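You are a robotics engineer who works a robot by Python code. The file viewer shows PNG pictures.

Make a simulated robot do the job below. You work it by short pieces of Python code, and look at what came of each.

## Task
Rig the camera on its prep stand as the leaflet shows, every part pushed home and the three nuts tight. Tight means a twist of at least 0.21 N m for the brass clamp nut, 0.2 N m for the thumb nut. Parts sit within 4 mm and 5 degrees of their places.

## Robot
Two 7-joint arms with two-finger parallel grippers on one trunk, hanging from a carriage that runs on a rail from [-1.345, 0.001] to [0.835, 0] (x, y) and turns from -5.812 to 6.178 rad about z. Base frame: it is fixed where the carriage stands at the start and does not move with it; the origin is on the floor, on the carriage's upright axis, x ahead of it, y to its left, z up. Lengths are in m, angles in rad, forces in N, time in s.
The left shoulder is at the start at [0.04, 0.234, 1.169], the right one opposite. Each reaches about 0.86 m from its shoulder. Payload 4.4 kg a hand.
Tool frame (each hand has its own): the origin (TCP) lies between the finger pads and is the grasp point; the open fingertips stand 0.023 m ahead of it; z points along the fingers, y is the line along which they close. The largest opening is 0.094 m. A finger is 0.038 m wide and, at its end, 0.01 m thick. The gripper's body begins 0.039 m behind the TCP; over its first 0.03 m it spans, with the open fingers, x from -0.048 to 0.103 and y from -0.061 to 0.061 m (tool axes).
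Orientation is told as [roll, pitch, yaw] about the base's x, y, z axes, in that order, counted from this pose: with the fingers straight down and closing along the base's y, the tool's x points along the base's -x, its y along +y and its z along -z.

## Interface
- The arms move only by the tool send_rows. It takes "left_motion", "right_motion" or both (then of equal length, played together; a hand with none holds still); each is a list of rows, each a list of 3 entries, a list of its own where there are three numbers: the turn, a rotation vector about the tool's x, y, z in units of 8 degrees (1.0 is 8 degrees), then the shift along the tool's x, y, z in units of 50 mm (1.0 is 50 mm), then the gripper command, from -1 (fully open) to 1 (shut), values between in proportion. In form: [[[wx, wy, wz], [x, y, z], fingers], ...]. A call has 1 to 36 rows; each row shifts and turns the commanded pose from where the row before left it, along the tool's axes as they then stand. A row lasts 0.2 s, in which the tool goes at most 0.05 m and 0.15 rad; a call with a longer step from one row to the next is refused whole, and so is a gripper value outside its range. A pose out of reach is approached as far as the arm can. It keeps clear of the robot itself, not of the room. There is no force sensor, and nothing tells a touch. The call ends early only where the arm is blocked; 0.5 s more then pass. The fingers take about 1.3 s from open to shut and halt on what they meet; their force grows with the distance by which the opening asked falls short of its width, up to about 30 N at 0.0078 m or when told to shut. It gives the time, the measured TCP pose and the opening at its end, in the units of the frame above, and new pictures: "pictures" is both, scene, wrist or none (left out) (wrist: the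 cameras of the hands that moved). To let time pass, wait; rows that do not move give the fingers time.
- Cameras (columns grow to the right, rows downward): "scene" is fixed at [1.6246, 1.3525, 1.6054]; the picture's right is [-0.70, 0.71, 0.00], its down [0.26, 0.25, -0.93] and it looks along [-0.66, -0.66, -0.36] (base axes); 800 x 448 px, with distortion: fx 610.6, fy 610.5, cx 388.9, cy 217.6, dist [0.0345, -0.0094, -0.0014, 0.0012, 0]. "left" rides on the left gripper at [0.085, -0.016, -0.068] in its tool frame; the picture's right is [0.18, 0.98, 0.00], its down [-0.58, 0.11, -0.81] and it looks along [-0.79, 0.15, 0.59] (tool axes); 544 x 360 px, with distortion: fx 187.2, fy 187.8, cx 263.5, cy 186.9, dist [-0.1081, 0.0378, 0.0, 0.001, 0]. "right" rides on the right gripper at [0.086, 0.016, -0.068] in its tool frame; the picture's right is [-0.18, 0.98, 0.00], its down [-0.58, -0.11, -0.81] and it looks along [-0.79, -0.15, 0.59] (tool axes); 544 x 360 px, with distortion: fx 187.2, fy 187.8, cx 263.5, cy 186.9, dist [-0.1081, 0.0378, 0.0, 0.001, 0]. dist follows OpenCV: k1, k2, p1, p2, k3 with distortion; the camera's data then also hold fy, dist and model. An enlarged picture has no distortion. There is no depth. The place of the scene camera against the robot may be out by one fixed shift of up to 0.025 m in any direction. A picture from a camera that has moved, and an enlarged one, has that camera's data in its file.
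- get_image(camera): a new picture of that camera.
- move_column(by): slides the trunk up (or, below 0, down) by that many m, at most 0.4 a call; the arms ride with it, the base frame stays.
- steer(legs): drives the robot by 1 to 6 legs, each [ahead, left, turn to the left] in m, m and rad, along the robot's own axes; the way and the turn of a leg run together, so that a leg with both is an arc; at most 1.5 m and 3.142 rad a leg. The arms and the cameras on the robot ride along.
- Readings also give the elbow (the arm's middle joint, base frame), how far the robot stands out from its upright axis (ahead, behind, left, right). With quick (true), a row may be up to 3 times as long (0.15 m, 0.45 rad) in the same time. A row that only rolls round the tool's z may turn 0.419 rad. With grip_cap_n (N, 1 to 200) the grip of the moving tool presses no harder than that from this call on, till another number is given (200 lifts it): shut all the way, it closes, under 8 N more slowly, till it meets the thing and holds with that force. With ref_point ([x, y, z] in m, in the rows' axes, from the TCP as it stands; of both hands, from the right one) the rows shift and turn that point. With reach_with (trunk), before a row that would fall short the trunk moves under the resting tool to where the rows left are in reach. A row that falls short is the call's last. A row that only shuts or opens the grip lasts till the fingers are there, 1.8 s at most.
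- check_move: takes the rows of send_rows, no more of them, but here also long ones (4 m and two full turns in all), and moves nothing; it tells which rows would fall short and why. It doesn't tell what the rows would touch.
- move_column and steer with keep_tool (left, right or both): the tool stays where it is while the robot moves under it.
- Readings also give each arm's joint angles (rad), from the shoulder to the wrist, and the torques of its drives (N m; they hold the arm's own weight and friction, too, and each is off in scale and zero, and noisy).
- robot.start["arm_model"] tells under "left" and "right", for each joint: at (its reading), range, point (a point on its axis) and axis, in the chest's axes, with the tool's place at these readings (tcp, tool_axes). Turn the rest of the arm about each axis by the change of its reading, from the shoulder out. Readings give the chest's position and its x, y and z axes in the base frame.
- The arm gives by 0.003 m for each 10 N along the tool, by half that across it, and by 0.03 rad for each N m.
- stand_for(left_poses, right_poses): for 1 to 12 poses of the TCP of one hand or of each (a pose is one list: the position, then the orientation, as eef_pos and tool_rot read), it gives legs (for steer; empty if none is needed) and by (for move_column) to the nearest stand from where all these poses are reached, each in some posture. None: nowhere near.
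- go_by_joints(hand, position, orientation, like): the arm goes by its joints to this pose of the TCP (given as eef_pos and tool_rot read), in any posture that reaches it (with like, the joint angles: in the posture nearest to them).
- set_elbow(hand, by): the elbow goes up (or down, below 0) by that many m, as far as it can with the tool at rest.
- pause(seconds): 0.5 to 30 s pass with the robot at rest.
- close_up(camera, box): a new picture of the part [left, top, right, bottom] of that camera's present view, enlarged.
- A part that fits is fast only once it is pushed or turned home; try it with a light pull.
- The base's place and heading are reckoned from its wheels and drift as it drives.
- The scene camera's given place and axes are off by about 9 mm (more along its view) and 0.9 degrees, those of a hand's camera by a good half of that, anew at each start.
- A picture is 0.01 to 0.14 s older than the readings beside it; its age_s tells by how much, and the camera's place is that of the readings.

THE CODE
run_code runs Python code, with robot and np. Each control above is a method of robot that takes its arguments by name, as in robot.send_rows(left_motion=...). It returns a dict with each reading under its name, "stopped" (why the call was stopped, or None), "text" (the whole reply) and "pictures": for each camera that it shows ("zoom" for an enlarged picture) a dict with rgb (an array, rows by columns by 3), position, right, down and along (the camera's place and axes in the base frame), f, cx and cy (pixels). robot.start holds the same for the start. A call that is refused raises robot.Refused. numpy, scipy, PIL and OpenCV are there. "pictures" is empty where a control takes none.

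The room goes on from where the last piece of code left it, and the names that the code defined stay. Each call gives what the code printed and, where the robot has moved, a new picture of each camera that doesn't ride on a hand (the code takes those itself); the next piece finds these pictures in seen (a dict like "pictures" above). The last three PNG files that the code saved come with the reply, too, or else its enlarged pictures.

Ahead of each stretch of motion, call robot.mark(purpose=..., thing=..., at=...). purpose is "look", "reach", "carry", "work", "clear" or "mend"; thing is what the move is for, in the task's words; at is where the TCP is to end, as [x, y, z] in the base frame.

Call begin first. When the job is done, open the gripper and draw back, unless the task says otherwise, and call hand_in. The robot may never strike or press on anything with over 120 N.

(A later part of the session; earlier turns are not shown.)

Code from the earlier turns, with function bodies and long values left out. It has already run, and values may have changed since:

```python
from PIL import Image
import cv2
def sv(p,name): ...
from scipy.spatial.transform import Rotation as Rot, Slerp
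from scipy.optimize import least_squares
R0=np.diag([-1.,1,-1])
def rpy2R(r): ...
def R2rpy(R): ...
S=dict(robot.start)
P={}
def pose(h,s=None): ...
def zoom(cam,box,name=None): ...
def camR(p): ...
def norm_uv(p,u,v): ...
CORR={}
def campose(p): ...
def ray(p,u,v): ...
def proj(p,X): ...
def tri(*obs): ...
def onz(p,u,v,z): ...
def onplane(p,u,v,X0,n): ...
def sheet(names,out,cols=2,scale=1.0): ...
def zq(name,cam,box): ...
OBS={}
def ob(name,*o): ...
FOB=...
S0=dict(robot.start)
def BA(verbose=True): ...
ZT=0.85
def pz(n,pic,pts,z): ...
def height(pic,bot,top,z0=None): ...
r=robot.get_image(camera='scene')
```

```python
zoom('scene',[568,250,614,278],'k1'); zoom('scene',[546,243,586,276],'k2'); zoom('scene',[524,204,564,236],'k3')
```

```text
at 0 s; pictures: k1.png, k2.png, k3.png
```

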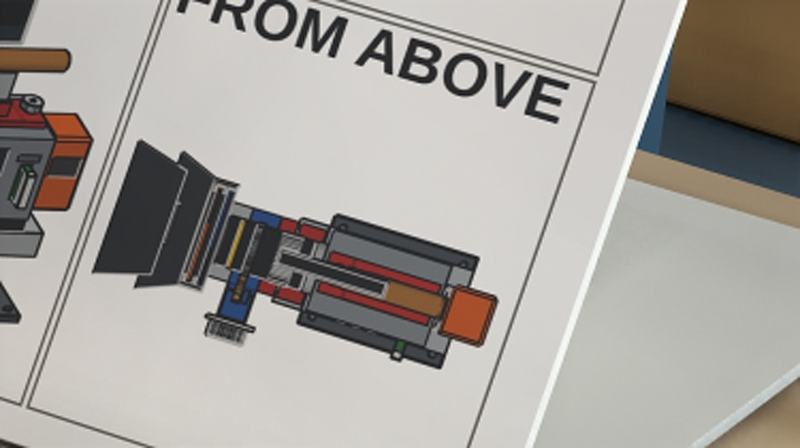

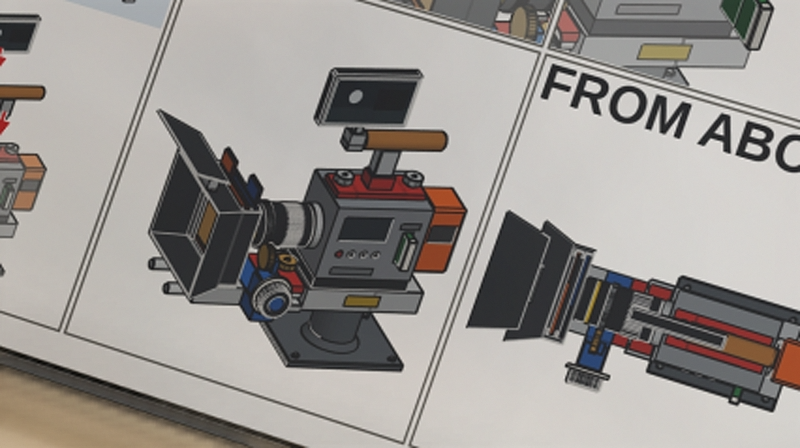

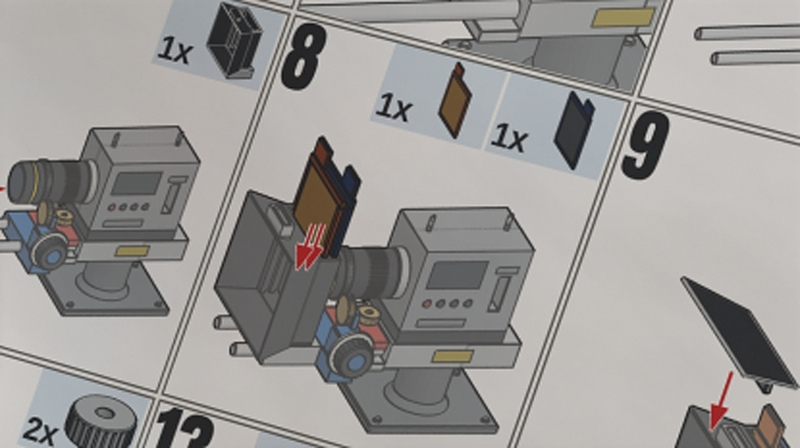

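```python
zoom('scene',[588,186,624,218],'k1'); zoom('scene',[555,212,591,245],'k2'); zoom('scene',[576,217,612,250],'k3')
```

```text
at 0 s; pictures: k1.png, k2.png, k3.png
```

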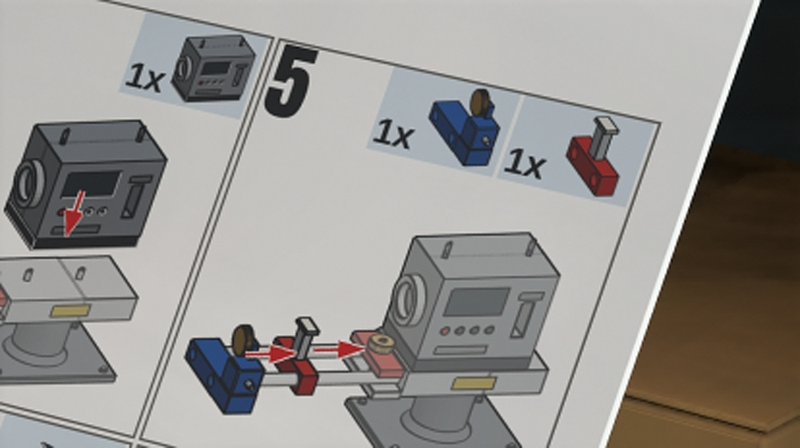

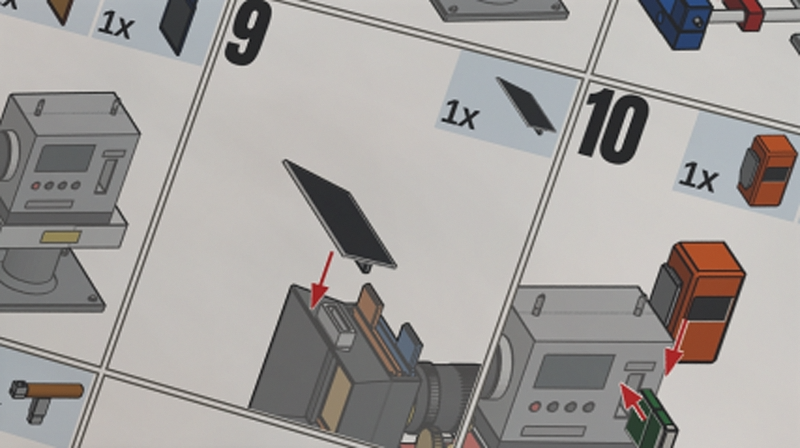

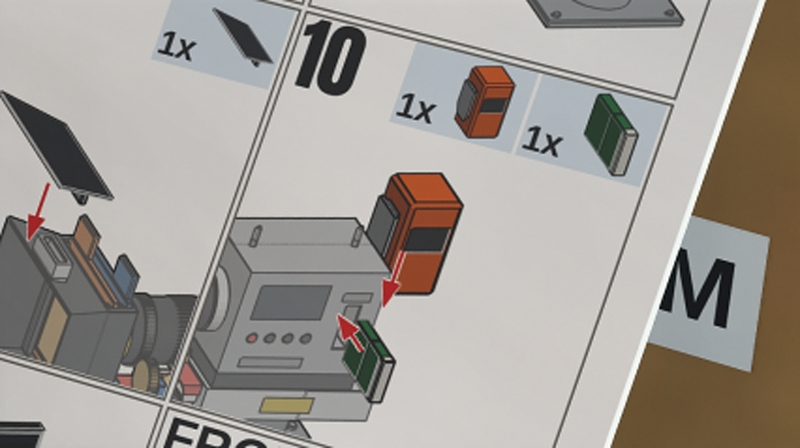

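```python
zoom('scene',[497,172,527,192],'k1'); zoom('scene',[486,196,532,226],'k2'); zoom('scene',[518,230,554,263],'k3')
```

```text
at 0 s; pictures: k1.png, k2.png, k3.png
```

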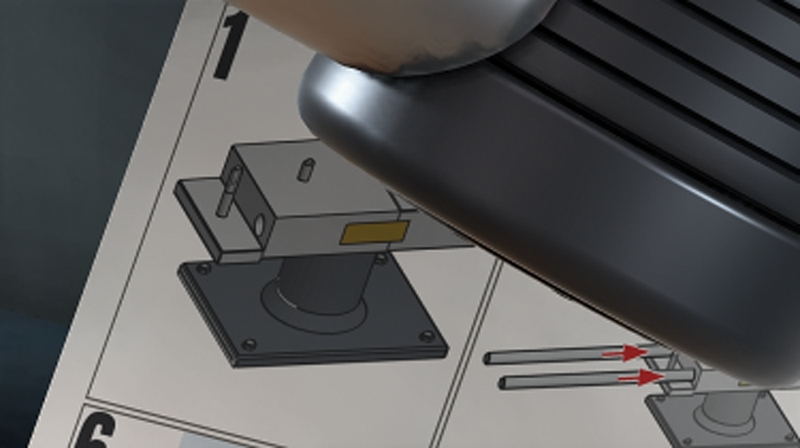

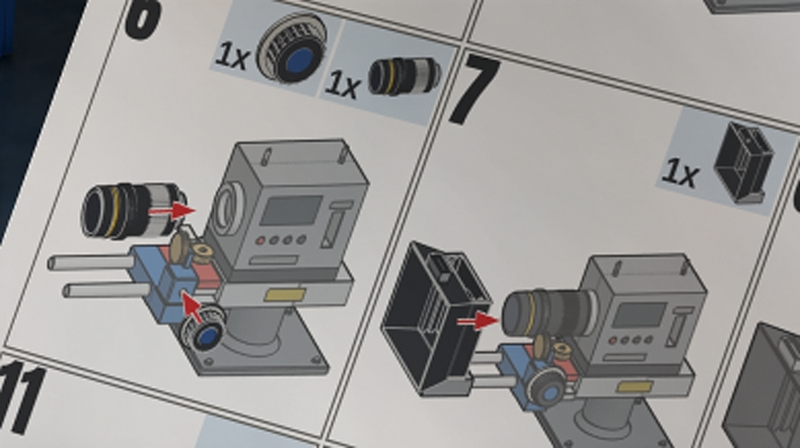

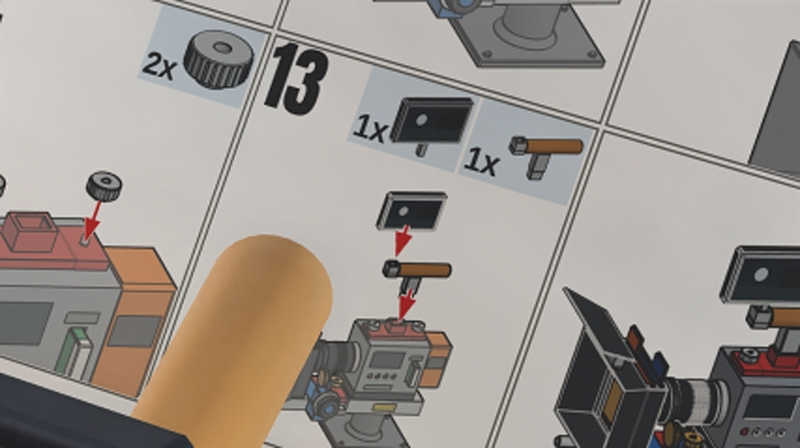

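```python
zq('lf_all','scene',[470,160,640,295]); zq('lf_top','scene',[568,250,614,278]); zq('lf6','scene',[535,235,615,288]); zq('lf2','scene',[560,170,640,225]); zq('lf3','scene',[480,190,560,240]); zq('lf1','scene',[495,160,575,210])
# grid nodes (col,row) -> pixel ; row 0 is top
g=[('lf2',599,202,5,0),('lf2',378,153,4,0),('lf2',166,106,3,0),('lf2',297,385,4,1),('lf2',88,333,3,1),
   ('lf6',641,165,5,2),('lf6',415,100,4,2),('lf6',197,37,3,2),('lf6',556,418,5,3),('lf6',331,344,4,3),('lf6',116,274,3,3),
   ('lf3',146,32,0,1),('lf3',64,264,0,2),('lf3',341,80,1,1),('lf3',258,317,1,2),('lf3',549,131,2,1),('lf3',461,376,2,2)]
def lres(x):
    O=x[:3]; R=Rot.from_rotvec(x[3:6]).as_matrix(); w,h=x[6:8]; r=[]
    for pn,u,v,c,rw in g: r+=list(proj(pn,O+R@np.array([c*w,rw*h,0]))-[u,v])
    r.append((onplane('lf6',580,447,O,R[:,2])[2]-0.853)*1000)
    return np.array(r)
Ri=np.array([[0,1,0],[0.4,0,-0.917],[-0.917,0,-0.4]]).T
s=least_squares(lres,np.r_[0.05,0.3,1.08,Rot.from_matrix(Ri).as_rotvec(),0.08,0.08]); print(s.x,np.round(s.fun,1))
LO=s.x[:3]; LR=Rot.from_rotvec(s.x[3:6]).as_matrix(); lw,lh=s.x[6:8]; print(LR)
print('top right',onplane('lf2',659,124,LO,LR[:,2]),'top left',onplane('lf1',76,60,LO,LR[:,2]))
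def rectify(pn,O,ex,ey,W,H,res):
    uu,vv=np.meshgrid(np.arange(int(W/res)),np.arange(int(H/res)))
    X=O+uu.reshape(-1,1)*res*np.array(ex)+vv.reshape(-1,1)*res*np.array(ey)
    q=proj(pn,X).reshape(uu.shape+(2,)).astype(np.float32)
    return cv2.remap(np.asarray(P[pn]['rgb']),q[...,0],q[...,1],cv2.INTER_CUBIC)
zq('lf_top2','scene',[571,255,603,275])
im=rectify('lf_top2',LO+LR@np.array([4*lw,2.3*lh,0]),LR[:,0],LR[:,1],lw,0.5*lh,lw/1400)
Image.fromarray(im).save('above.png'); print(im.shape)
```

```text
[ 0.0371  0.3119  1.0905 -1.5655 -1.6173  0.9442  0.0795  0.0876] [ 1.3  0.1 -0.9 -0.7  0.2 -0.8 -1.6  2.2 -1.7  0.5  1.9 -0.7  0.  -2.1  2.7 -1.7 -0.7 -0.3 -1.6  0.1  0.1  0.5  0.3 -2.  -0.2 -1.6  0.9  0.2 -0.5
  1.8 -1.   2.1  0.7  2.3  0. ]
[[-0.0386  0.5004 -0.8649]
 [ 0.9992  0.0102 -0.0387]
 [-0.0105 -0.8657 -0.5004]]
top right [0.006  0.719  1.1127] top left [0.037  0.3036 1.0912]
(771, 1400, 3)
at 0 s; pictures: above.png
```

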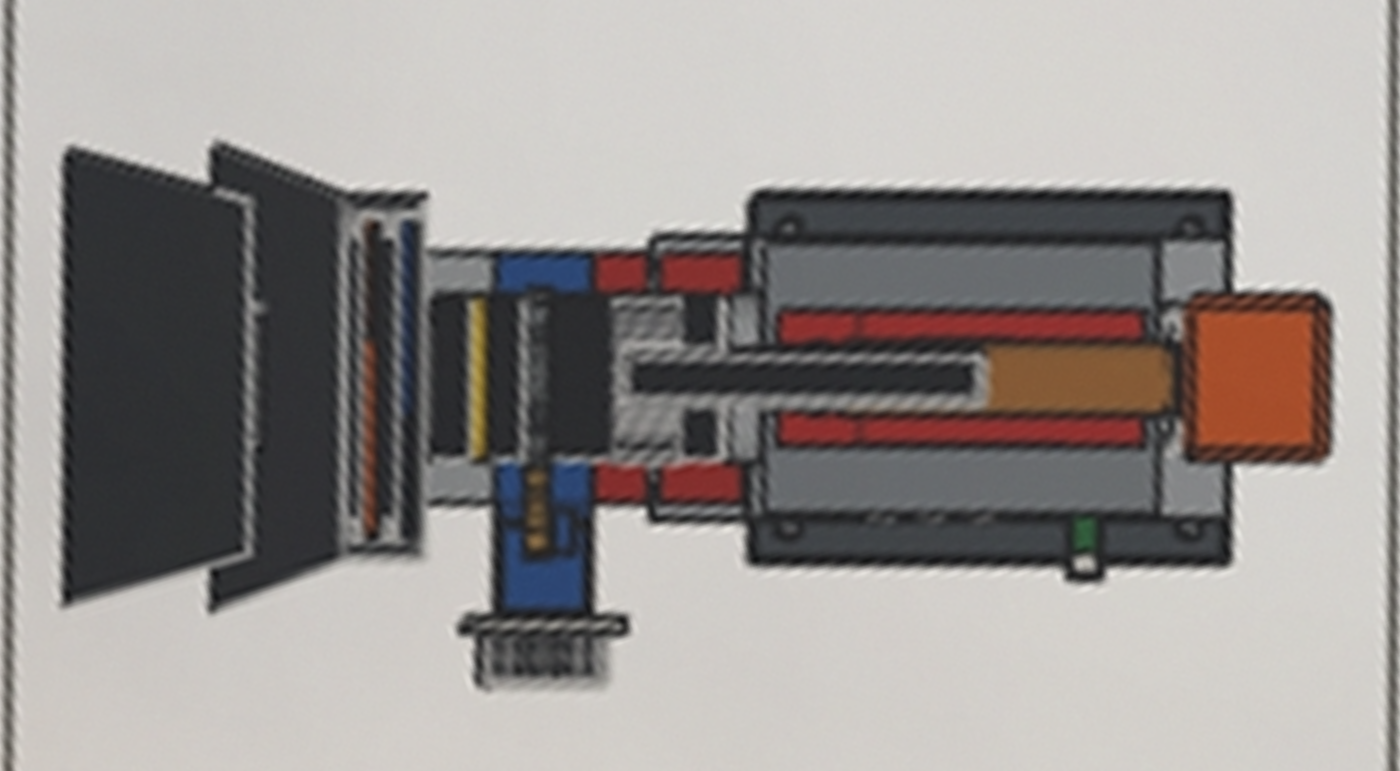

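```python
zoom('scene',[372,174,430,224],'Scam2')
cb=[((246,141),(0,0,1)),((538,125),(1,0,1)),((492,67),(1,1,1)),((210,82),(0,1,1)),((247,386),(0,0,0)),((534,370),(1,0,0)),((211,319),(0,1,0))]
def bres(x):
    R=Rot.from_rotvec([0,0,x[2]]).as_matrix(); r=[]
    for uv,c in cb: r+=list(proj('Scam',np.array([x[0],x[1],ZT])+R@(np.array(c)*x[3:6]))-uv)
    return np.array(r)
s=least_squares(bres,[0.189,-0.058,2.5,0.14,0.096,0.12]); print(s.x,np.round(s.fun,1))
```

```text
[ 0.1906 -0.0564  2.5241  0.1399  0.0966  0.1223] [-0.5  0.9  0.3 -0.1 -0.1 -0.7  0.4 -0.1 -0.6  1.6 -0.5 -1.7  0.9  0.1]
at 0 s; pictures: Scam2.png
```

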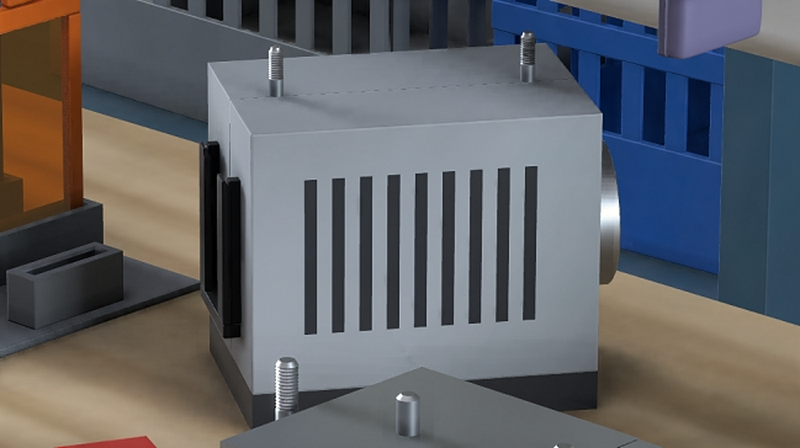

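```python
AM=robot.start['arm_model']
def fk(h,q,chest=None,full=False):
    m=AM[h]; R=np.eye(3); t=np.zeros(3); pts=[]; axs=[]
    for i in range(7):
        a=np.array(m['axis'][i]); a=a/np.linalg.norm(a); p=np.array(m['point'][i])
        pts.append(R@p+t); axs.append(R@a)
        Ri=Rot.from_rotvec(a*(q[i]-m['at'][i])).as_matrix()
        t=t+R@(p-Ri@p); R=R@Ri
    c,Rc=chest if chest is not None else (np.array(S['chest position']),np.array(S['chest axes']).T)
    T=np.array(m['tool_axes']).T; U,_,Vt=np.linalg.svd(T); T=U@Vt
    p=c+Rc@(R@np.array(m['tcp'])+t); Rt=Rc@R@T
    if full: return p,Rt,np.array(pts)@Rc.T+c,np.array(axs)@Rc.T
    return p,Rt
def ik(h,q,p,R,chest=None,it=40,bias=0.0):
    q=np.array(q,float); lo,hi=np.array(AM[h]['range']).T
    for k in range(it):
        pp,RR,pts,axs=fk(h,q,chest,True)
        e=np.r_[p-pp,0.3*Rot.from_matrix(R@RR.T).as_rotvec()]
        if np.linalg.norm(e)<1e-5 and k>0: break
        J=np.vstack([np.cross(axs,pp-pts).T,0.3*axs.T])
        mid=(lo+hi)/2; x=(q-mid)/((hi-lo)/2); w=1/(1+20*np.abs(x)**12)
        Jw=J*w; dq=Jw.T@np.linalg.solve(Jw@J.T+1e-5*np.eye(6),e)
        if k<3:
            N=np.eye(7)-np.linalg.pinv(J)@J; dq+=N@(-0.05*x**7)
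        dq*=min(1,0.3/np.abs(dq).max()); q=np.clip(q+dq,lo,hi)
    return q,np.linalg.norm(e)
def Ryaw(yaw,tilt=0,roll=0):
    # yaw about base z (deg); tilt about tool y (deg, + leans fingers toward tool +x); roll about tool x
    return Rot.from_euler('z',yaw,degrees=True).as_matrix()@R0@Rot.from_euler('y',tilt,degrees=True).as_matrix()@Rot.from_euler('x',roll,degrees=True).as_matrix()
def sim(h,wps,dz=0,q=None,dx=0,verbose=True,turn=0):
    ch=(np.array(S['chest position'])+[dx,0,dz],Rot.from_euler('z',turn,degrees=True).as_matrix()@np.array(S['chest axes']).T)
    q=np.array(S[h+'_joint angles'] if q is None else q); p,R=fk(h,q,ch)
    for (p1,R1) in wps:
        p1=np.array(p1,float); rv=Rot.from_matrix(R.T@R1).as_rotvec(); n=int(max(np.linalg.norm(p1-p)/0.04,np.linalg.norm(rv)/0.15))+1; em=0
        for s in np.linspace(0,1,n+1)[1:]:
            q,e=ik(h,q,p+s*(p1-p),R@Rot.from_rotvec(s*rv).as_matrix(),ch); em=max(em,e)
        p,R=p1,R1
        if verbose: print(np.round(p1,3),np.round(q,2),'elbow',np.round(fk(h,q,ch,True)[2][3],2),'err %.4f'%em)
    return q
for dz in (0,0.1,0.2):
    print('dz',dz)
    sim('right',[([0.55,-0.26,1.0],Ryaw(-90)),([0.597,-0.26,0.876],Ryaw(-90)),([0.336,-0.05,0.95],Ryaw(-90)),([0.336,0.07,0.95],Ryaw(-90))],dz)
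    sim('left',[([0.3,0.1,1.0],Ryaw(0)),([0.3,0.1,0.876],Ryaw(0)),([0.57,0.33,0.93],Ryaw(0)),([0.53,0.62,0.876],Ryaw(38)),([0.366,0.2,1.2],Ryaw(0))],dz)
```

```text
dz 0
[ 0.55 -0.26  1.  ] [ 1.52  0.82 -1.51  1.7  -1.61  1.59 -0.7 ] elbow [ 0.32 -0.49  1.16] err 0.0000
[ 0.597 -0.26   0.876] [ 1.33  0.7  -1.55  1.42 -1.73  1.41 -0.84] elbow [ 0.34 -0.45  1.1 ] err 0.0000
[ 0.336 -0.05   0.95 ] [ 1.42  0.46 -1.61  2.27 -1.74  1.58  0.24] elbow [ 0.38 -0.37  1.11] err 0.0000
[0.336 0.07  0.95 ] [ 1.44  0.12 -1.62  2.01 -1.72  1.57  0.33] elbow [ 0.41 -0.25  1.12] err 0.0000
[0.3 0.1 1. ] [ 1.3   0.58 -1.33  2.47  1.5  -1.8   1.86] elbow [0.36 0.41 1.09] err 0.0000
[0.3   0.1   0.876] [ 1.06  0.62 -1.53  2.38  1.1  -1.69  1.73] elbow [0.32 0.43 1.01] err 0.0000
[0.57 0.33 0.93] [ 1.29  0.88 -1.37  1.55  1.4  -1.55  0.65] elbow [0.29 0.5  1.1 ] err 0.0000
[0.53  0.62  0.876] [ 1.16  1.13 -1.32  1.05  1.48 -1.38  0.57] elbow [0.21 0.56 1.1 ] err 0.0000
[0.366 0.2   1.2  ] [ 1.9   0.87 -1.33  2.18  2.05 -1.84  1.4 ] elbow [0.29 0.5  1.26] err 0.0000
dz 0.1
[ 0.55 -0.26  1.  ] [ 1.3   0.8  -1.48  1.65 -1.77  1.48 -0.72] elbow [ 0.31 -0.48  1.2 ] err 0.0000
[ 0.597 -0.26   0.876] [ 1.15  0.62 -1.52  1.26 -1.84  1.28 -0.91] elbow [ 0.33 -0.43  1.14] err 0.0000
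[ 0.336 -0.05   0.95 ] [ 1.16  0.47 -1.65  2.18 -2.02  1.57  0.15] elbow [ 0.36 -0.38  1.13] err 0.0000
[0.336 0.07  0.95 ] [ 1.17  0.13 -1.66  1.92 -1.99  1.58  0.24] elbow [ 0.38 -0.25  1.12] err 0.0000
[0.3 0.1 1. ] [ 1.05  0.61 -1.44  2.41  1.16 -1.77  1.73] elbow [0.32 0.42 1.11] err 0.0000
[0.3   0.1   0.876] [ 0.81  0.62 -1.53  2.21  0.83 -1.61  1.56] elbow [0.27 0.43 1.05] err 0.0000
[0.57 0.33 0.93] [ 1.09  0.82 -1.32  1.45  1.27 -1.43  0.6 ] elbow [0.29 0.49 1.15] err 0.0000
[0.53  0.62  0.876] [ 0.97  0.99 -1.22  0.84  1.44 -1.24  0.47] elbow [0.23 0.53 1.15] err 0.0000
[0.366 0.2   1.2  ] [ 1.59  0.9  -1.27  2.32  1.8  -1.79  1.44] elbow [0.3  0.51 1.28] err 0.0000
dz 0.2
[ 0.55 -0.26  1.  ] [ 1.13  0.74 -1.48  1.52 -1.89  1.34 -0.77] elbow [ 0.31 -0.47  1.24] err 0.0000
[ 0.597 -0.26   0.876] [ 1.01  0.49 -1.5   0.97 -1.89  1.13 -1.03] elbow [ 0.33 -0.38  1.19] err 0.0000
[ 0.336 -0.05   0.95 ] [ 0.96  0.46 -1.69  2.   -2.23  1.47  0.04] elbow [ 0.32 -0.37  1.16] err 0.0000
[0.336 0.07  0.95 ] [ 0.96  0.14 -1.69  1.76 -2.2   1.51  0.11] elbow [ 0.35 -0.25  1.15] err 0.0000
[0.3 0.1 1. ] [ 0.79  0.62 -1.45  2.26  0.86 -1.69  1.56] elbow [0.27 0.43 1.14] err 0.0000
[0.3   0.1   0.876] [ 0.6   0.58 -1.49  1.97  0.65 -1.46  1.4 ] elbow [0.23 0.41 1.1 ] err 0.0000
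[0.57 0.33 0.93] [ 0.94  0.72 -1.3   1.24  1.17 -1.28  0.52] elbow [0.29 0.46 1.2 ] err 0.0000
[0.53  0.62  0.876] [ 0.93  0.65 -1.1   0.17  1.43 -1.09  0.1 ] elbow [0.3  0.44 1.19] err 0.0277
[0.366 0.2   1.2  ] [ 2.97 -0.4  -0.88  0.03  1.52 -1.85 -3.  ] elbow [0.08 0.07 1.7 ] err 1.3931
at 0 s; pictures: none, as the robot has not moved
```

```python
def boxedges(lo,hi,p=np.zeros(3),R=np.eye(3)):
    c=np.array([[x,y,z] for x in (lo[0],hi[0]) for y in (lo[1],hi[1]) for z in (lo[2],hi[2])])@R.T+p
    return [c[[i,j]] for i in range(8) for j in range(i+1,8) if bin(i^j).count('1')==1]
def circle(c,n,r,N=40):
    n=np.array(n,float);n/=np.linalg.norm(n); a=np.cross(n,[0.3,0.5,0.81]);a/=np.linalg.norm(a);b=np.cross(n,a)
    t=np.linspace(0,2*np.pi,N+1)[:,None]; return np.array(c)+r*(np.cos(t)*a+np.sin(t)*b)
def overlay(pn,lines,out=None,scale=1.5,col=(0,255,0),pts=()):
    im=cv2.resize(np.asarray(P[pn]['rgb']),None,fx=scale,fy=scale,interpolation=cv2.INTER_CUBIC)
    for L in lines:
        L=np.array(L)
        if len(L)==2: L=np.linspace(L[0],L[1],12)
        C,R=campose(P[pn])
        if (((L-C)@R[:,2])<0.01).any(): continue
        q=(proj(pn,L)+0.5)*scale-0.5
        if np.abs(q).max()>2e4: continue
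        cv2.polylines(im,[np.round(q*16).astype(np.int32)],False,col,1,cv2.LINE_AA,4)
    for X in pts:
        q=(proj(pn,np.array(X))+0.5)*scale-0.5; cv2.drawMarker(im,tuple(int(round(a)) for a in q),(255,0,255),cv2.MARKER_CROSS,9,1)
    if out: Image.fromarray(im).save(out+'.png')
    return im
def gripboxes(h,gap):
    s=1 if h=='right' else -1; g=gap/2
    B=[([-0.019,g,-0.002],[0.019,g+0.010,0.023]),([-0.019,-g-0.010,-0.002],[0.019,-g,0.023]),
       ([-0.020,g,-0.045],[0.020,g+0.014,0.0]),([-0.020,-g-0.014,-0.045],[0.020,-g,0.0]),
       ([-0.024,-0.052,-0.063],[0.024,0.052,-0.039]),([-0.029,-0.054,-0.10],[0.029,0.054,-0.063]),
       ([-0.049,-0.02,-0.085],[-0.028,0.02,-0.042]),
       ([0.072,s*0.016-0.016,-0.098],[0.108,s*0.016+0.016,-0.058]),([0.03,s*0.012-0.008,-0.115],[0.09,s*0.012+0.008,-0.09]),
       ([-0.042,-0.042,-0.12],[0.042,0.042,-0.10]),([-0.05,-0.05,-0.215],[0.05,0.05,-0.12])]
    return B
zq('SRh2','scene',[228,48,328,145]); 
for pn,h in (('SRh2','right'),('SRh','right'),('SLh','left')):
    tp,tR=pose(h,S0); L=[]
    for lo,hi in gripboxes(h,0.094): L+=boxedges(lo,hi,tp,tR)
    overlay(pn,L,'o_'+pn,1.5)
```

```text
at 0 s; pictures: o_SRh2.png, o_SRh.png, o_SLh.png
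```

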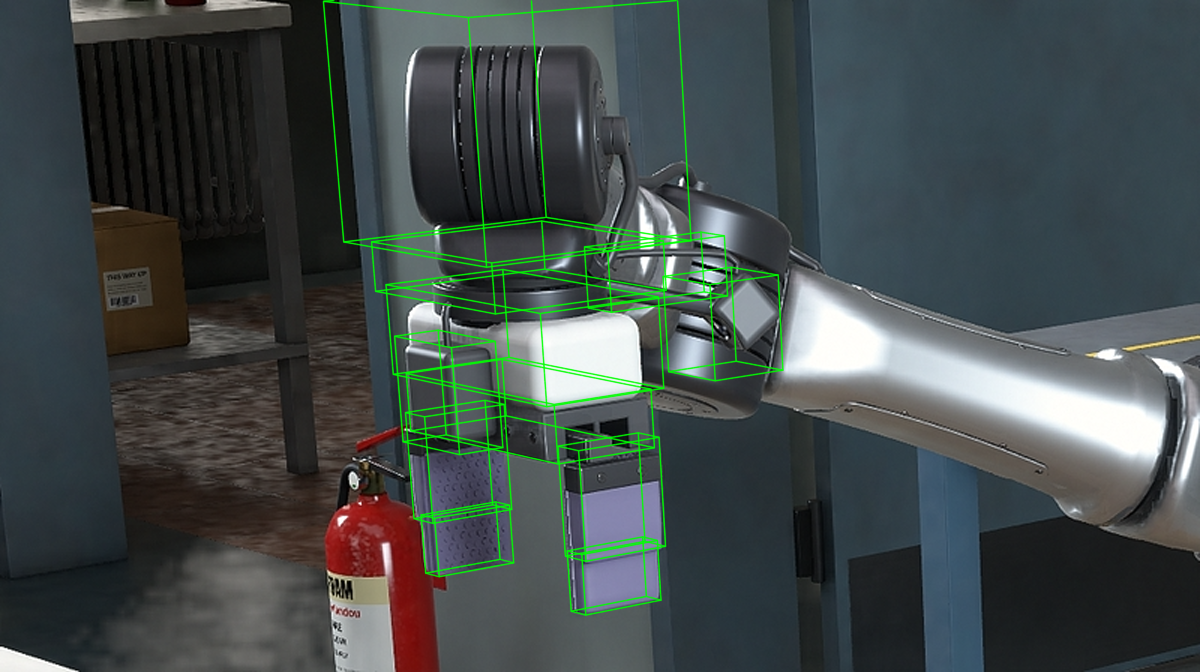

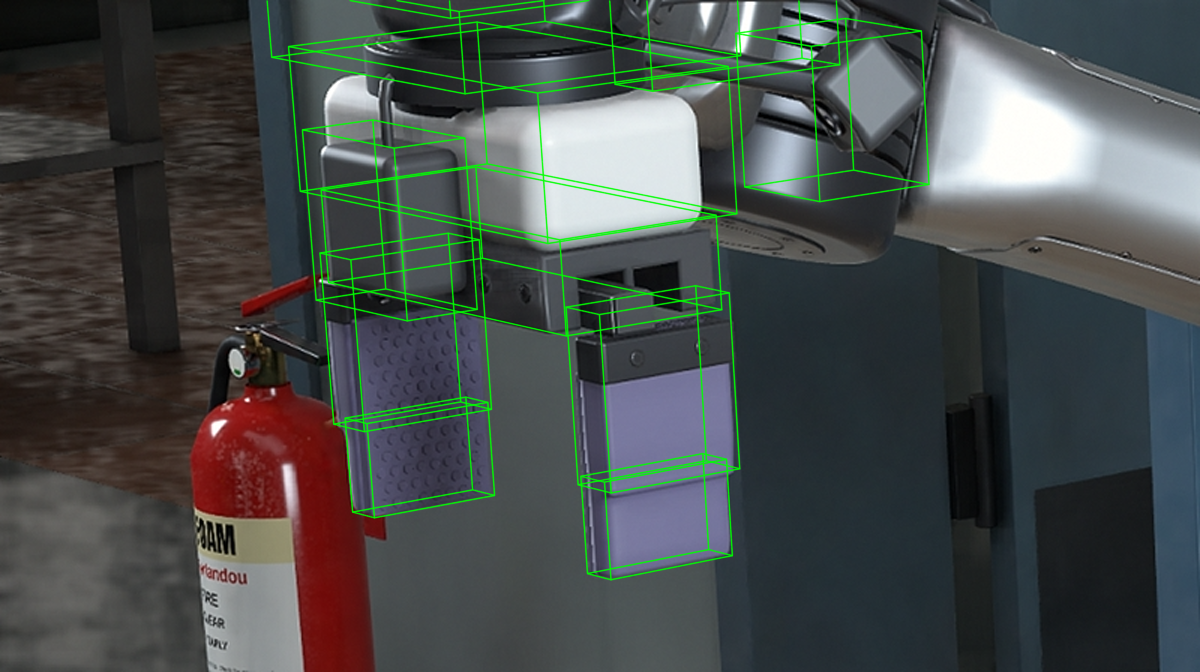

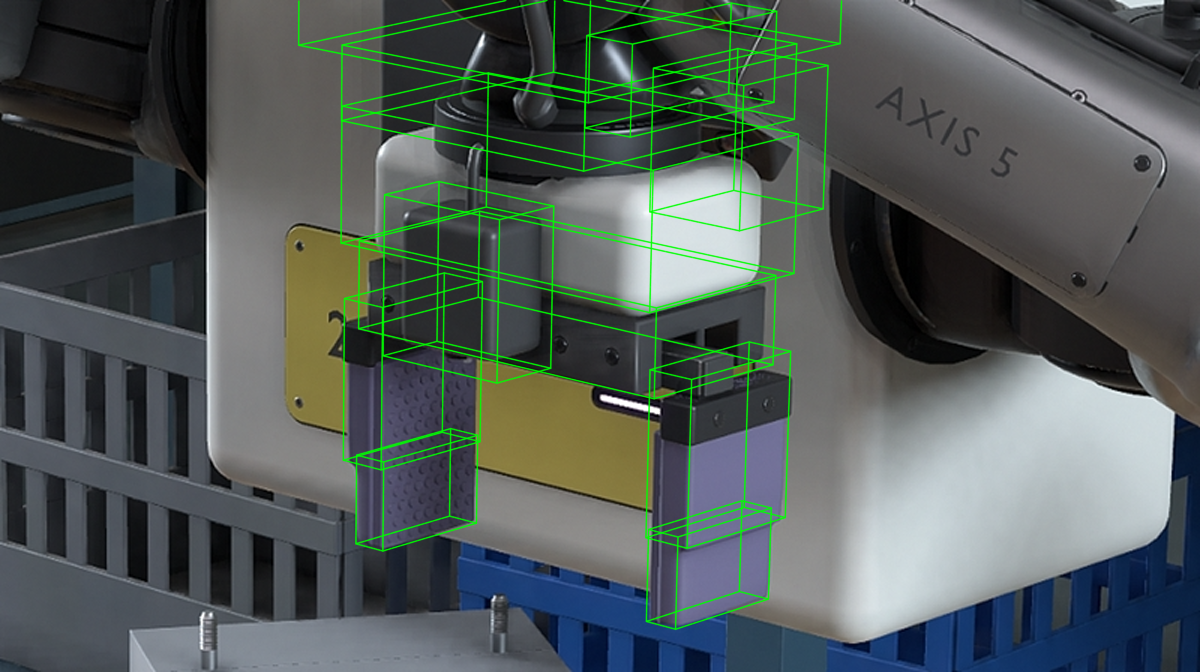

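```python
def gripboxes(h,gap):
    s=1 if h=='right' else -1; g=gap/2
    return [([-0.019,g,-0.002],[0.019,g+0.010,0.023]),([-0.019,-g-0.010,-0.002],[0.019,-g,0.023]),
       ([-0.020,g,-0.045],[0.020,g+0.014,0.0]),([-0.020,-g-0.014,-0.045],[0.020,-g,0.0]),
       ([-0.025,-0.047,-0.063],[0.025,0.047,-0.039]),([-0.026,-0.049,-0.097],[0.026,0.049,-0.063]),
       ([-0.049,-0.017,-0.082],[-0.025,0.017,-0.044]),
       ([0.075,s*0.016-0.018,-0.095],[0.108,s*0.016+0.018,-0.058]),([0.03,s*0.012-0.012,-0.115],[0.09,s*0.012+0.012,-0.07]),
       ([-0.035,-0.035,-0.125],[0.035,0.035,-0.097]),([-0.045,-0.045,-0.2],[0.045,0.045,-0.125])]
def boxpts(lo,hi,d=0.005):
    ax=[np.linspace(lo[i],hi[i],max(2,int(np.ceil((hi[i]-lo[i])/d))+1)) for i in range(3)]
    G=np.stack(np.meshgrid(*ax,indexing='ij'),-1); m=np.ones(G.shape[:3],bool); m[1:-1,1:-1,1:-1]=False
    return G[m]
_gp={}
def grippts(h,gap):
    k=(h,round(gap,3))
    if k not in _gp: _gp[k]=np.vstack([boxpts(lo,hi) for lo,hi in gripboxes(h,gap)])
    return _gp[k]
def Rz(d): return Rot.from_euler('z',d,degrees=True).as_matrix()
def Rx(d): return Rot.from_euler('x',d,degrees=True).as_matrix()
def Ry(d): return Rot.from_euler('y',d,degrees=True).as_matrix()
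W={}
def addbox(n,lo,hi,p=(0,0,0),R=np.eye(3)): W[n]=(np.array(lo,float),np.array(hi,float),np.array(p,float),np.array(R))
def sdbox(X,b):
    lo,hi,p,R=b; x=(X-p)@R; d=np.abs(x-(lo+hi)/2)-(hi-lo)/2
    return np.linalg.norm(np.maximum(d,0),axis=1)+np.minimum(d.max(1),0)
def clear(h,p,R,gap,skip=(),extra=None,top=3):
    G=grippts(h,gap)
    if extra is not None: G=np.vstack([G,extra])
    X=G@R.T+p; o=[]
    for n,b in W.items():
        if any(n.startswith(s) for s in skip): continue
        d=sdbox(X,b); i=d.argmin(); o.append((round(float(d[i])*1000,1),n,np.round(G[i],3).tolist()))
    return sorted(o)[:top]
addbox('table',[-0.05,-0.58,0.8],[0.65,0.75,ZT])
addbox('slab',[0.316,0.150,0.928],[0.416,0.320,0.962]); addbox('ledge',[0.316,0.115,0.926],[0.416,0.15,0.937])
addbox('stud',[0.362,0.129,0.93],[0.370,0.137,0.98]); addbox('pins',[0.362,0.186,0.96],[0.37,0.264,0.976])
addbox('foot',[0.298,0.150,0.85],[0.432,0.32,0.859]); addbox('post',[0.335,0.205,0.85],[0.397,0.267,0.93])
addbox('body',[-0.012,0,0],[0.152,0.0966,0.142],[0.1906,-0.0564,ZT],Rz(144.6))
addbox('lens',[-0.03,-0.03,0],[0.03,0.03,0.117],[0.5686,0.3336,ZT])
addbox('support',[-0.045,-0.01,0],[0.045,0.01,0.06],[0.461,0.003,ZT],Rz(56))
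addbox('ff',[-0.005,-0.035,0],[0.14,0.0,0.075],[0.3755,-0.1111,ZT],Rz(-15))
addbox('mb',[0.28,-0.50,0.85],[0.45,-0.36,1.03]); addbox('filters',[0.08,-0.32,0.85],[0.22,-0.19,0.99])
addbox('batt',[0.26,0.37,0.85],[0.325,0.435,0.947]); addbox('mon',[0.35,0.46,0.85],[0.39,0.60,0.97])
addbox('leaflet',[-0.01,-0.02,0],[0.41,0.29,0.005],LO,LR)
CMD={h:[*pose(h,S0),0.094] for h in ('left','right')}
LOG=[]
def g2cmd(gap): return float(np.clip(1-2*gap/0.094,-1,1))
def plan(h,wps,v=0.2,w=0.62,win=0.5,start=None):
    p,R,g=start or CMD[h]; dt=0.02; Ps=[p];Qs=[Rot.from_matrix(R).as_quat()];Gs=[g]
    for wp in wps:
        p1=np.array(wp.get('p',p),float); R1=wp.get('R',R); g1=wp.get('g',g)
        rv=Rot.from_matrix(R.T@R1).as_rotvec()
        T=max(np.linalg.norm(p1-p)/wp.get('v',v),np.linalg.norm(rv)/wp.get('w',w),wp.get('T',0),dt); n=int(np.ceil(T/dt))
        for s in np.linspace(0,1,n+1)[1:]:
            Ps.append(p+s*(p1-p)); q=Rot.from_matrix(R@Rot.from_rotvec(s*rv).as_matrix()).as_quat()
            Qs.append(q if q@Qs[-1]>0 else -q); Gs.append(g+s*(g1-g))
        p,R,g=p1,R1,g1
    k=max(1,int(round(win/dt)))
    def sm(A):
        A=np.array(A); A=np.concatenate([np.repeat(A[:1],k-1,0),A,np.repeat(A[-1:],k-1,0)])
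        c=np.cumsum(np.concatenate([A[:1]*0,A]),0); return (c[k:]-c[:-k])/k
    Ps,Qs,Gs=sm(Ps),sm(Qs),sm(Gs); N=len(Ps)-1; n=int(np.ceil(N*dt/0.2-1e-9))
    ts=np.linspace(0,N,n+1)[1:]; ii=np.arange(N+1); f=lambda A,t:np.array([np.interp(t,ii,A[:,j]) for j in range(A.shape[1])])
    return [(f(Ps,t),Rot.from_quat(f(Qs,t)).as_matrix(),float(np.interp(t,ii,Gs))) for t in ts]
def torows(h,tr,start=None):
    p,R,g=start or CMD[h]; rows=[]
    for p1,R1,g1 in tr:
        rows.append([(Rot.from_matrix(R.T@R1).as_rotvec()/np.radians(8)).tolist(),(R.T@(p1-p)/0.05).tolist(),g2cmd(g1)]); p,R=p1,R1
    return rows
def trclear(h,tr,skip=(),extra=None,gap=None):
    best={}
    for i,(p,R,g) in enumerate(tr):
        for d,n,pt in clear(h,p,R,max(g,0) if gap is None else gap,skip,extra,99):
            if n not in best or d<best[n][0]: best[n]=(d,n,i,pt)
    return sorted(best.values())[:4]
def report(hs=('left','right')):
    for h in hs:
        p,R=pose(h); cp,cR,g=CMD[h]
        print(h,'p',p,'err mm',np.round((p-cp)*1000,1),'rot mrad',np.round(Rot.from_matrix(R@cR.T).as_rotvec()*1000,1),'gap',S[h+'_finger_gap'],'\n   q',S[h+'_joint angles'],'tq',S[h+'_joint torques'],'elb',S[h+'_elbow'])
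def upd(r):
    for k,v in r.items():
        if k!='pictures': S[k]=v
    LOG.append(dict(S=dict(S),CMD={h:[np.copy(c) for c in CMD[h]] for h in CMD}))
def run(left=None,right=None,check=True,quiet=False,**kw):
    T={h:list(t) for h,t in (('left',left),('right',right)) if t is not None}; n=max(len(t) for t in T.values())
    for h in T: T[h]+=[T[h][-1]]*(n-len(T[h]))
    for a in range(0,n,36):
        A={h+'_motion':torows(h,T[h][a:a+36]) for h in T}
        if check:
            c=robot.check_move(**A)
            if 'short' in c['text'] and not ok_check(c): print('CHECK:',c['text']); return False
        r=robot.send_rows(**A,**kw)
        for h in T: CMD[h]=[np.copy(x) for x in T[h][a:a+36][-1][:2]]+[T[h][a:a+36][-1][2]]
        upd(r)
        if r['stopped']: print('STOPPED',r['stopped'],r['text'][:400]); report(T); return False
    if not quiet: print('t',S['clock'],'rows',n); report(T)
    return True
tr=plan('right',[dict(p=[0.56,-0.22,1.05],R=Ryaw(-90),g=0.036)])
c=robot.check_move(right_motion=torows('right',tr)); print(c)
c=robot.check_move(right_motion=[[[0,0,0],[-12,0,0],-1]]); print(c)
for yaw in (0,30,45,60,90,180,210,225,240,270):
  for tilt in (20,30,40,-20,-30,-40):
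    R=Ryaw(yaw,tilt); a=np.radians(abs(tilt)); low=np.array([0.019*np.sign(-tilt),0,0.023])
    p=np.array([0.303,0.1007,ZT+0.002])-R@low
    o=clear('left',p,R,0.045,skip=('table',))
    if o[0][0]>3: print(yaw,tilt,np.round(p,3),o[:2],clear('left',p,R,0.045,skip=[k for k in W if k!='table']))
```

```text
{'stopped': None, 'text': 'every row is in reach', 'every row is in reach': '', 'pictures': {}}
{'stopped': None, 'text': 'right hand would fall short: row 1 (row 1: the arm is stretched; short by 0.524 m and 0.0 rad; no clear posture reaches the last pose from here; with reach_with the robot looks for a place from which the rows are in reach)', 'right hand would fall short': 'row 1 (row 1: the arm is stretched; short by 0.524 m and 0.0 rad; no clear posture reaches the last pose from here; with reach_with the robot looks for a place from which the rows are in reach)', 'pictures': {}}
0 -40 [0.303 0.101 0.882] [(10.3, 'ledge', [-0.044, 0.017, -0.044]), (16.8, 'foot', [0.009, 0.032, 0.023])] [(2.0, 'table', [0.019, 0.022, 0.023])]
30 -40 [0.303 0.101 0.882] [(13.8, 'ledge', [-0.049, 0.007, -0.044]), (14.6, 'foot', [-0.005, 0.032, 0.023])] [(2.0, 'table', [0.019, 0.022, 0.023])]
45 -30 [0.307 0.104 0.881] [(3.5, 'ledge', [-0.039, 0.002, -0.044]), (11.3, 'foot', [-0.014, 0.032, 0.023])] [(2.0, 'table', [0.019, 0.022, 0.023])]
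45 -40 [0.303 0.101 0.882] [(14.4, 'ledge', [-0.049, 0.002, -0.044]), (15.9, 'foot', [-0.01, 0.032, 0.023])] [(2.0, 'table', [0.019, 0.022, 0.023])]
60 -30 [0.305 0.105 0.881] [(3.3, 'ledge', [-0.039, -0.002, -0.044]), (14.0, 'foot', [-0.019, 0.029, 0.023])] [(2.0, 'table', [0.019, 0.022, 0.023])]
60 -40 [0.303 0.101 0.882] [(14.2, 'ledge', [-0.049, -0.002, -0.044]), (20.6, 'foot', [-0.014, 0.029, 0.023])] [(2.0, 'table', [0.019, 0.022, 0.023])]
90 -40 [0.303 0.1   0.882] [(11.3, 'ledge', [-0.044, -0.017, -0.044]), (26.7, 'foot', [-0.019, -0.032, 0.023])] [(2.0, 'table', [0.019, 0.022, 0.023])]
180 40 [0.303 0.101 0.882] [(16.8, 'foot', [-0.019, -0.032, 0.018]), (18.5, 'ledge', [0.02, -0.036, -0.025])] [(2.0, 'table', [-0.019, 0.022, 0.023])]
210 30 [0.307 0.103 0.881] [(3.6, 'stud', [0.103, 0.002, -0.058]), (7.1, 'slab', [0.075, -0.034, -0.058])] [(2.0, 'table', [-0.019, 0.022, 0.023])]
210 40 [0.303 0.101 0.882] [(14.6, 'foot', [0.005, -0.032, 0.023]), (19.9, 'slab', [0.08, -0.034, -0.058])] [(2.0, 'table', [-0.019, 0.022, 0.023])]
225 30 [0.307 0.104 0.881] [(7.8, 'slab', [0.075, -0.025, -0.058]), (11.3, 'foot', [0.014, -0.032, 0.023])] [(2.0, 'table', [-0.019, 0.022, 0.023])]
225 40 [0.303 0.101 0.882] [(15.9, 'foot', [0.009, -0.032, 0.023]), (25.1, 'slab', [0.084, -0.025, -0.058])] [(2.0, 'table', [-0.019, 0.022, 0.023])]
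240 30 [0.305 0.105 0.881] [(10.6, 'slab', [0.08, -0.012, -0.058]), (11.9, 'ledge', [0.025, 0.002, -0.039])] [(2.0, 'table', [-0.019, 0.022, 0.023])]
240 40 [0.303 0.101 0.882] [(20.6, 'foot', [0.014, -0.029, 0.023]), (25.1, 'ledge', [0.025, 0.002, -0.039])] [(2.0, 'table', [-0.019, 0.022, 0.023])]
270 30 [0.303 0.106 0.881] [(7.2, 'ledge', [0.025, 0.017, -0.039]), (15.2, 'slab', [0.08, 0.002, -0.058])] [(2.0, 'table', [-0.019, 0.022, 0.023])]
270 40 [0.303 0.1   0.882] [(19.5, 'ledge', [0.02, 0.022, -0.025]), (26.7, 'foot', [0.019, 0.022, 0.023])] [(2.0, 'table', [-0.019, 0.022, 0.023])]
at 0 s; pictures: scene
```

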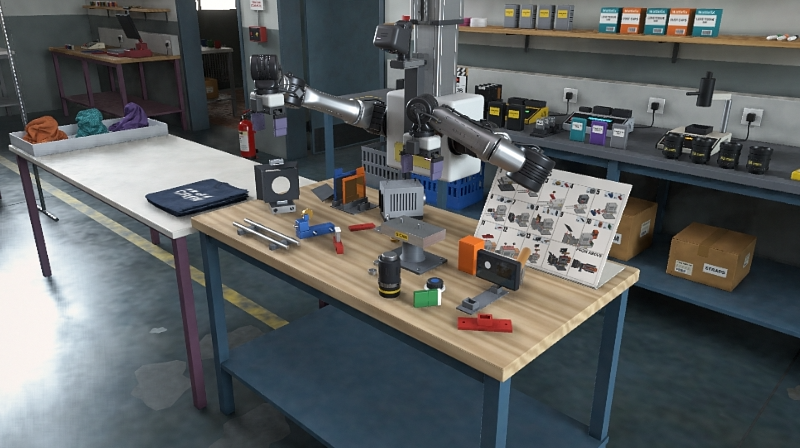

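```python
def ok_check(c): return c['text'].startswith('every row')
robot.mark(purpose='reach',thing='first rod and brass clamp nut',at=[0.552,-0.255,0.99])
r=robot.move_column(by=0.15,keep_tool='both'); upd(r); print(r['text']); report()
for h in ('left','right'):
    p,R=pose(h); CMD[h][0]=p; CMD[h][1]=R
tl=plan('left',[dict(p=[0.27,0.055,1.06],R=Ryaw(35,-10),g=0.048)])
tr=plan('right',[dict(p=[0.552,-0.255,0.99],R=Ryaw(-90),g=0.036)])
print(trclear('left',tl),trclear('right',tr))
if not r['stopped']: run(left=tl,right=tr)
def snap(name,cam):
    r=robot.get_image(camera=cam); p=r['pictures'][cam]; p['cam']=cam
    if cam!='scene': p['tp'],p['tR']=pose(cam)
    P[name]=p; Image.fromarray(p['rgb']).resize((p['rgb'].shape[1]*2,p['rgb'].shape[0]*2),Image.LANCZOS).save(name+'.png'); return p
for n,c in (('L1','left'),('R1','right')):
    p=snap(n,c); print(p['tR'].T@(p['position']-p['tp'])); print(p['tR'].T@camR(p))
```

```text
clock: 2.8
left_eef_pos: [0.3974, 0.2904, 1.1609]
left_tool_rot: [-0.001, -0.001, 0.0]
left_finger_gap: 0.0941
left_joint angles: [1.23, 1.127, -1.159, 2.248, 1.524, -1.74, 1.086]
left_joint torques: [11.8, 4.25, 6.2, 0.92, 0.22, -0.09, 0.25]
left_elbow: [0.2199, 0.5593, 1.2669]
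right_eef_pos: [0.6114, -0.1102, 1.2528]
right_tool_rot: [0.0, 0.0, 0.0]
right_finger_gap: 0.094
right_joint angles: [1.716, 0.4, -1.538, 1.319, -1.463, 1.691, -2.213]
right_joint torques: [26.77, 0.32, 8.15, -1.63, 0.01, 0.17, -0.02]
right_elbow: [0.3921, -0.3518, 1.3687]
trunk travel left (down, up): [-0.456, 0.314]
robot x, y, heading: [-0.0012, -0.0038, 0.001]
stands out: [0.666, 0.094, 0.635, 0.423]
chest position: [0.0011, -0.0009, 1.319]
chest axes: [[1.0, 0.0, 0.0001], [0.0, 1.0, 0.0], [-0.0001, 0.0, 1.0]]
left p [0.3974 0.2904 1.1609] err mm [-0.2 -0.3  0.2] rot mrad [0. 0. 0.] gap 0.0941 
   q [1.23, 1.127, -1.159, 2.248, 1.524, -1.74, 1.086] tq [11.8, 4.25, 6.2, 0.92, 0.22, -0.09, 0.25] elb [0.2199, 0.5593, 1.2669]
right p [ 0.6114 -0.1102  1.2528] err mm [0.4 1.2 0.1] rot mrad [0. 0. 0.] gap 0.094 
   q [1.716, 0.4, -1.538, 1.319, -1.463, 1.691, -2.213] tq [26.77, 0.32, 8.15, -1.63, 0.01, 0.17, -0.02] elb [0.3921, -0.3518, 1.3687]
[(94.9, 'stud', 6, [-0.019, -0.029, 0.023]), (98.6, 'slab', 7, [-0.019, 0.036, 0.023]), (107.5, 'body', 9, [0.108, -0.034, -0.058]), (107.7, 'pins', 5, [-0.019, 0.032, 0.023])] [(72.6, 'ff', 15, [0.019, -0.028, 0.023]), (97.1, 'mb', 15, [-0.025, -0.047, -0.039]), (117.0, 'table', 15, [-0.019, 0.018, 0.023]), (204.3, 'support', 15, [0.108, -0.002, -0.058])]
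t 6.5 rows 16
left p [0.2682 0.055  1.0594] err mm [-1.8  0.  -0.6] rot mrad [ 0.7  2.4 -3.5] gap 0.049 
   q [1.265, 0.354, -1.695, 2.445, 1.138, -1.801, 2.691] tq [13.33, 0.09, 4.94, 2.47, -0.08, -0.22, 0.3] elb [0.3841, 0.3353, 1.2081]
right p [ 0.5521 -0.2555  0.9919] err mm [ 0.1 -0.5  1.9] rot mrad [ 0.   1.  -1.2] gap 0.0367 
   q [1.34, 0.761, -1.696, 1.58, -1.745, 1.292, -0.716] tq [23.23, 3.2, 8.58, 0.56, 0.04, 0.19, 0.0] elb [0.3262, -0.4711, 1.2477]
[ 0.0847 -0.0166 -0.0688]
[[ 0.1847 -0.5816 -0.7922]
 [ 0.9828  0.1093  0.1489]
 [ 0.     -0.8061  0.5918]]
[ 0.0856  0.0167 -0.0673]
[[-0.1862 -0.5814 -0.792 ]
 [ 0.9825 -0.1109 -0.1496]
 [-0.0009 -0.806   0.5919]]
at 6 s; pictures: scene, L1.png, R1.png
```

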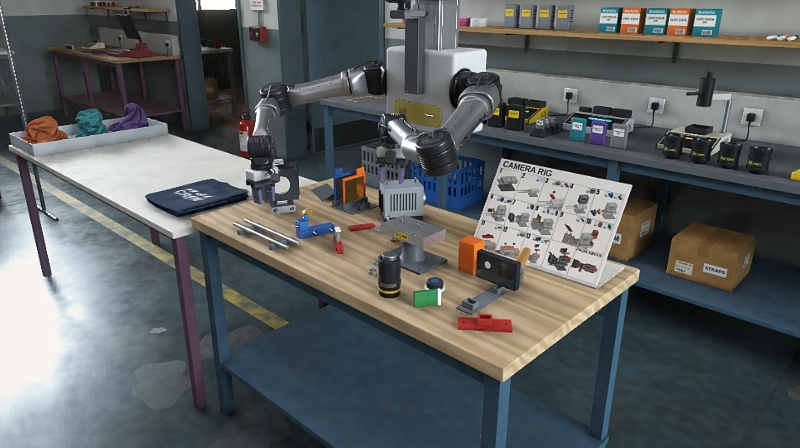

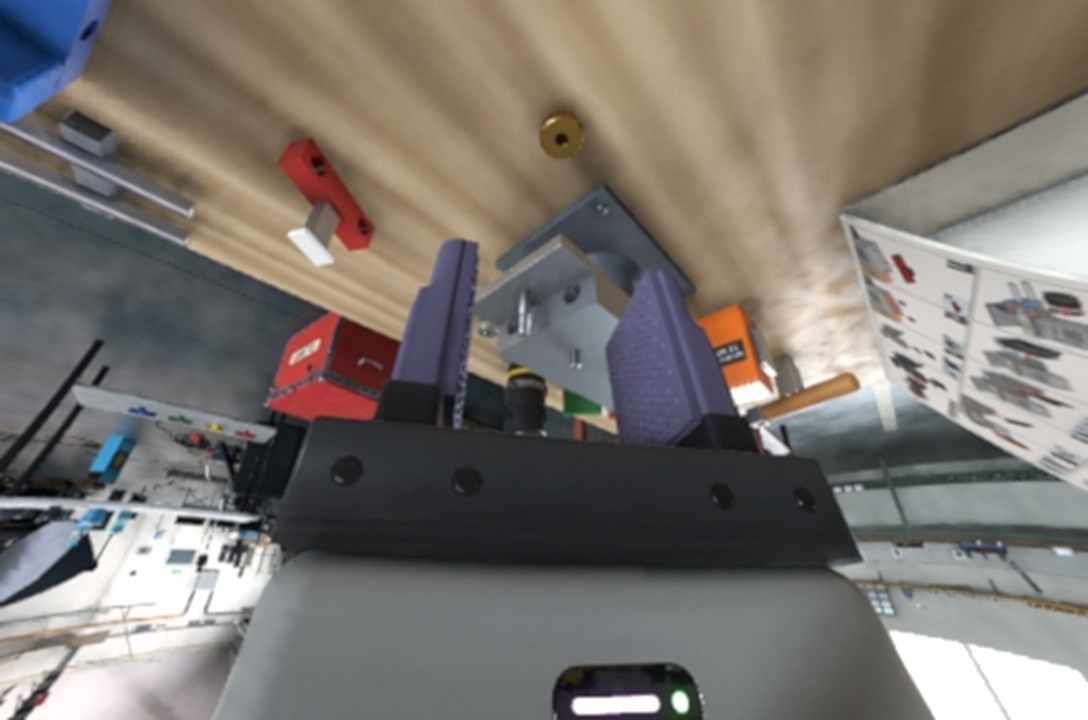

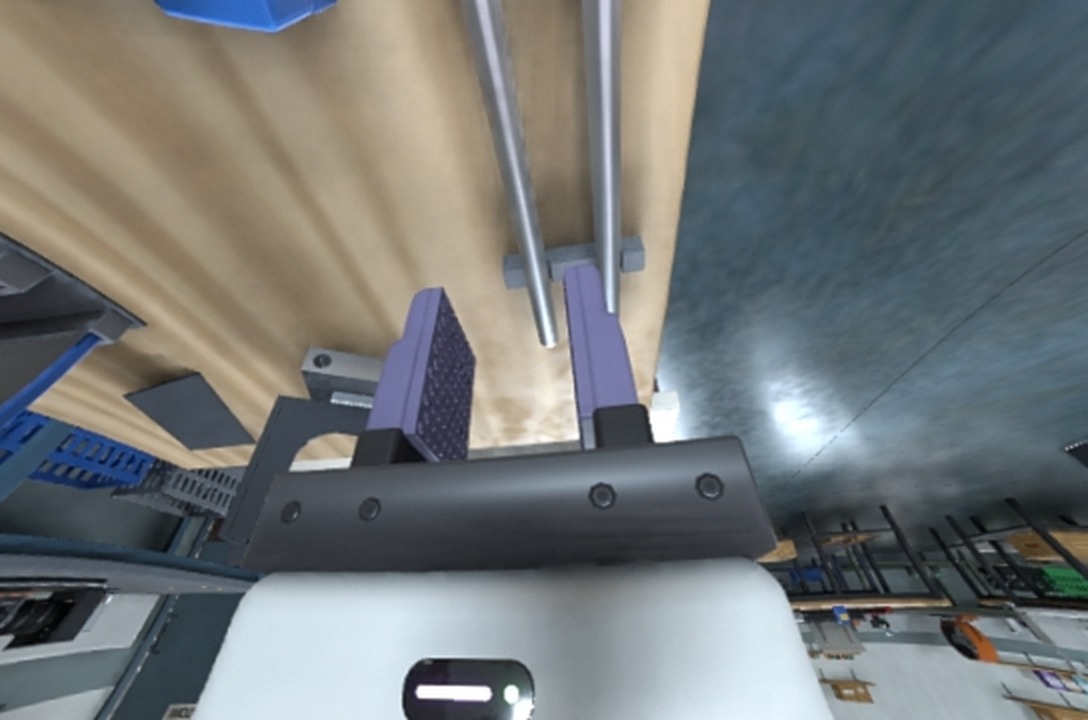

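```python
zq('L1a','left',[228,110,328,176]); zq('L1b','left',[240,45,340,115]); zq('L1c','left',[120,60,210,140]); zq('L1d','left',[335,135,440,225])
for n in ['L1a','L1b','L1c','L1d']: print(P[n]['f'],P[n]['rgb'].shape)
sheet(['L1a','L1b','L1c','L1d'],'sh1')
zq('R1a','right',[240,108,335,180]); zq('R1b','right',[50,165,200,250]); zq('R1c','right',[215,0,325,70]); zq('R1d','right',[0,105,100,200])
sheet(['R1a','R1b','R1c','R1d'],'sh2')
zoom('scene',[495,155,575,205],'k1')
```

```text
986.8 (358, 544, 3)
858.7 (358, 544, 3)
748.9 (358, 544, 3)
695.0 (358, 544, 3)
at 6 s; pictures: sh1.png, sh2.png, k1.png
```

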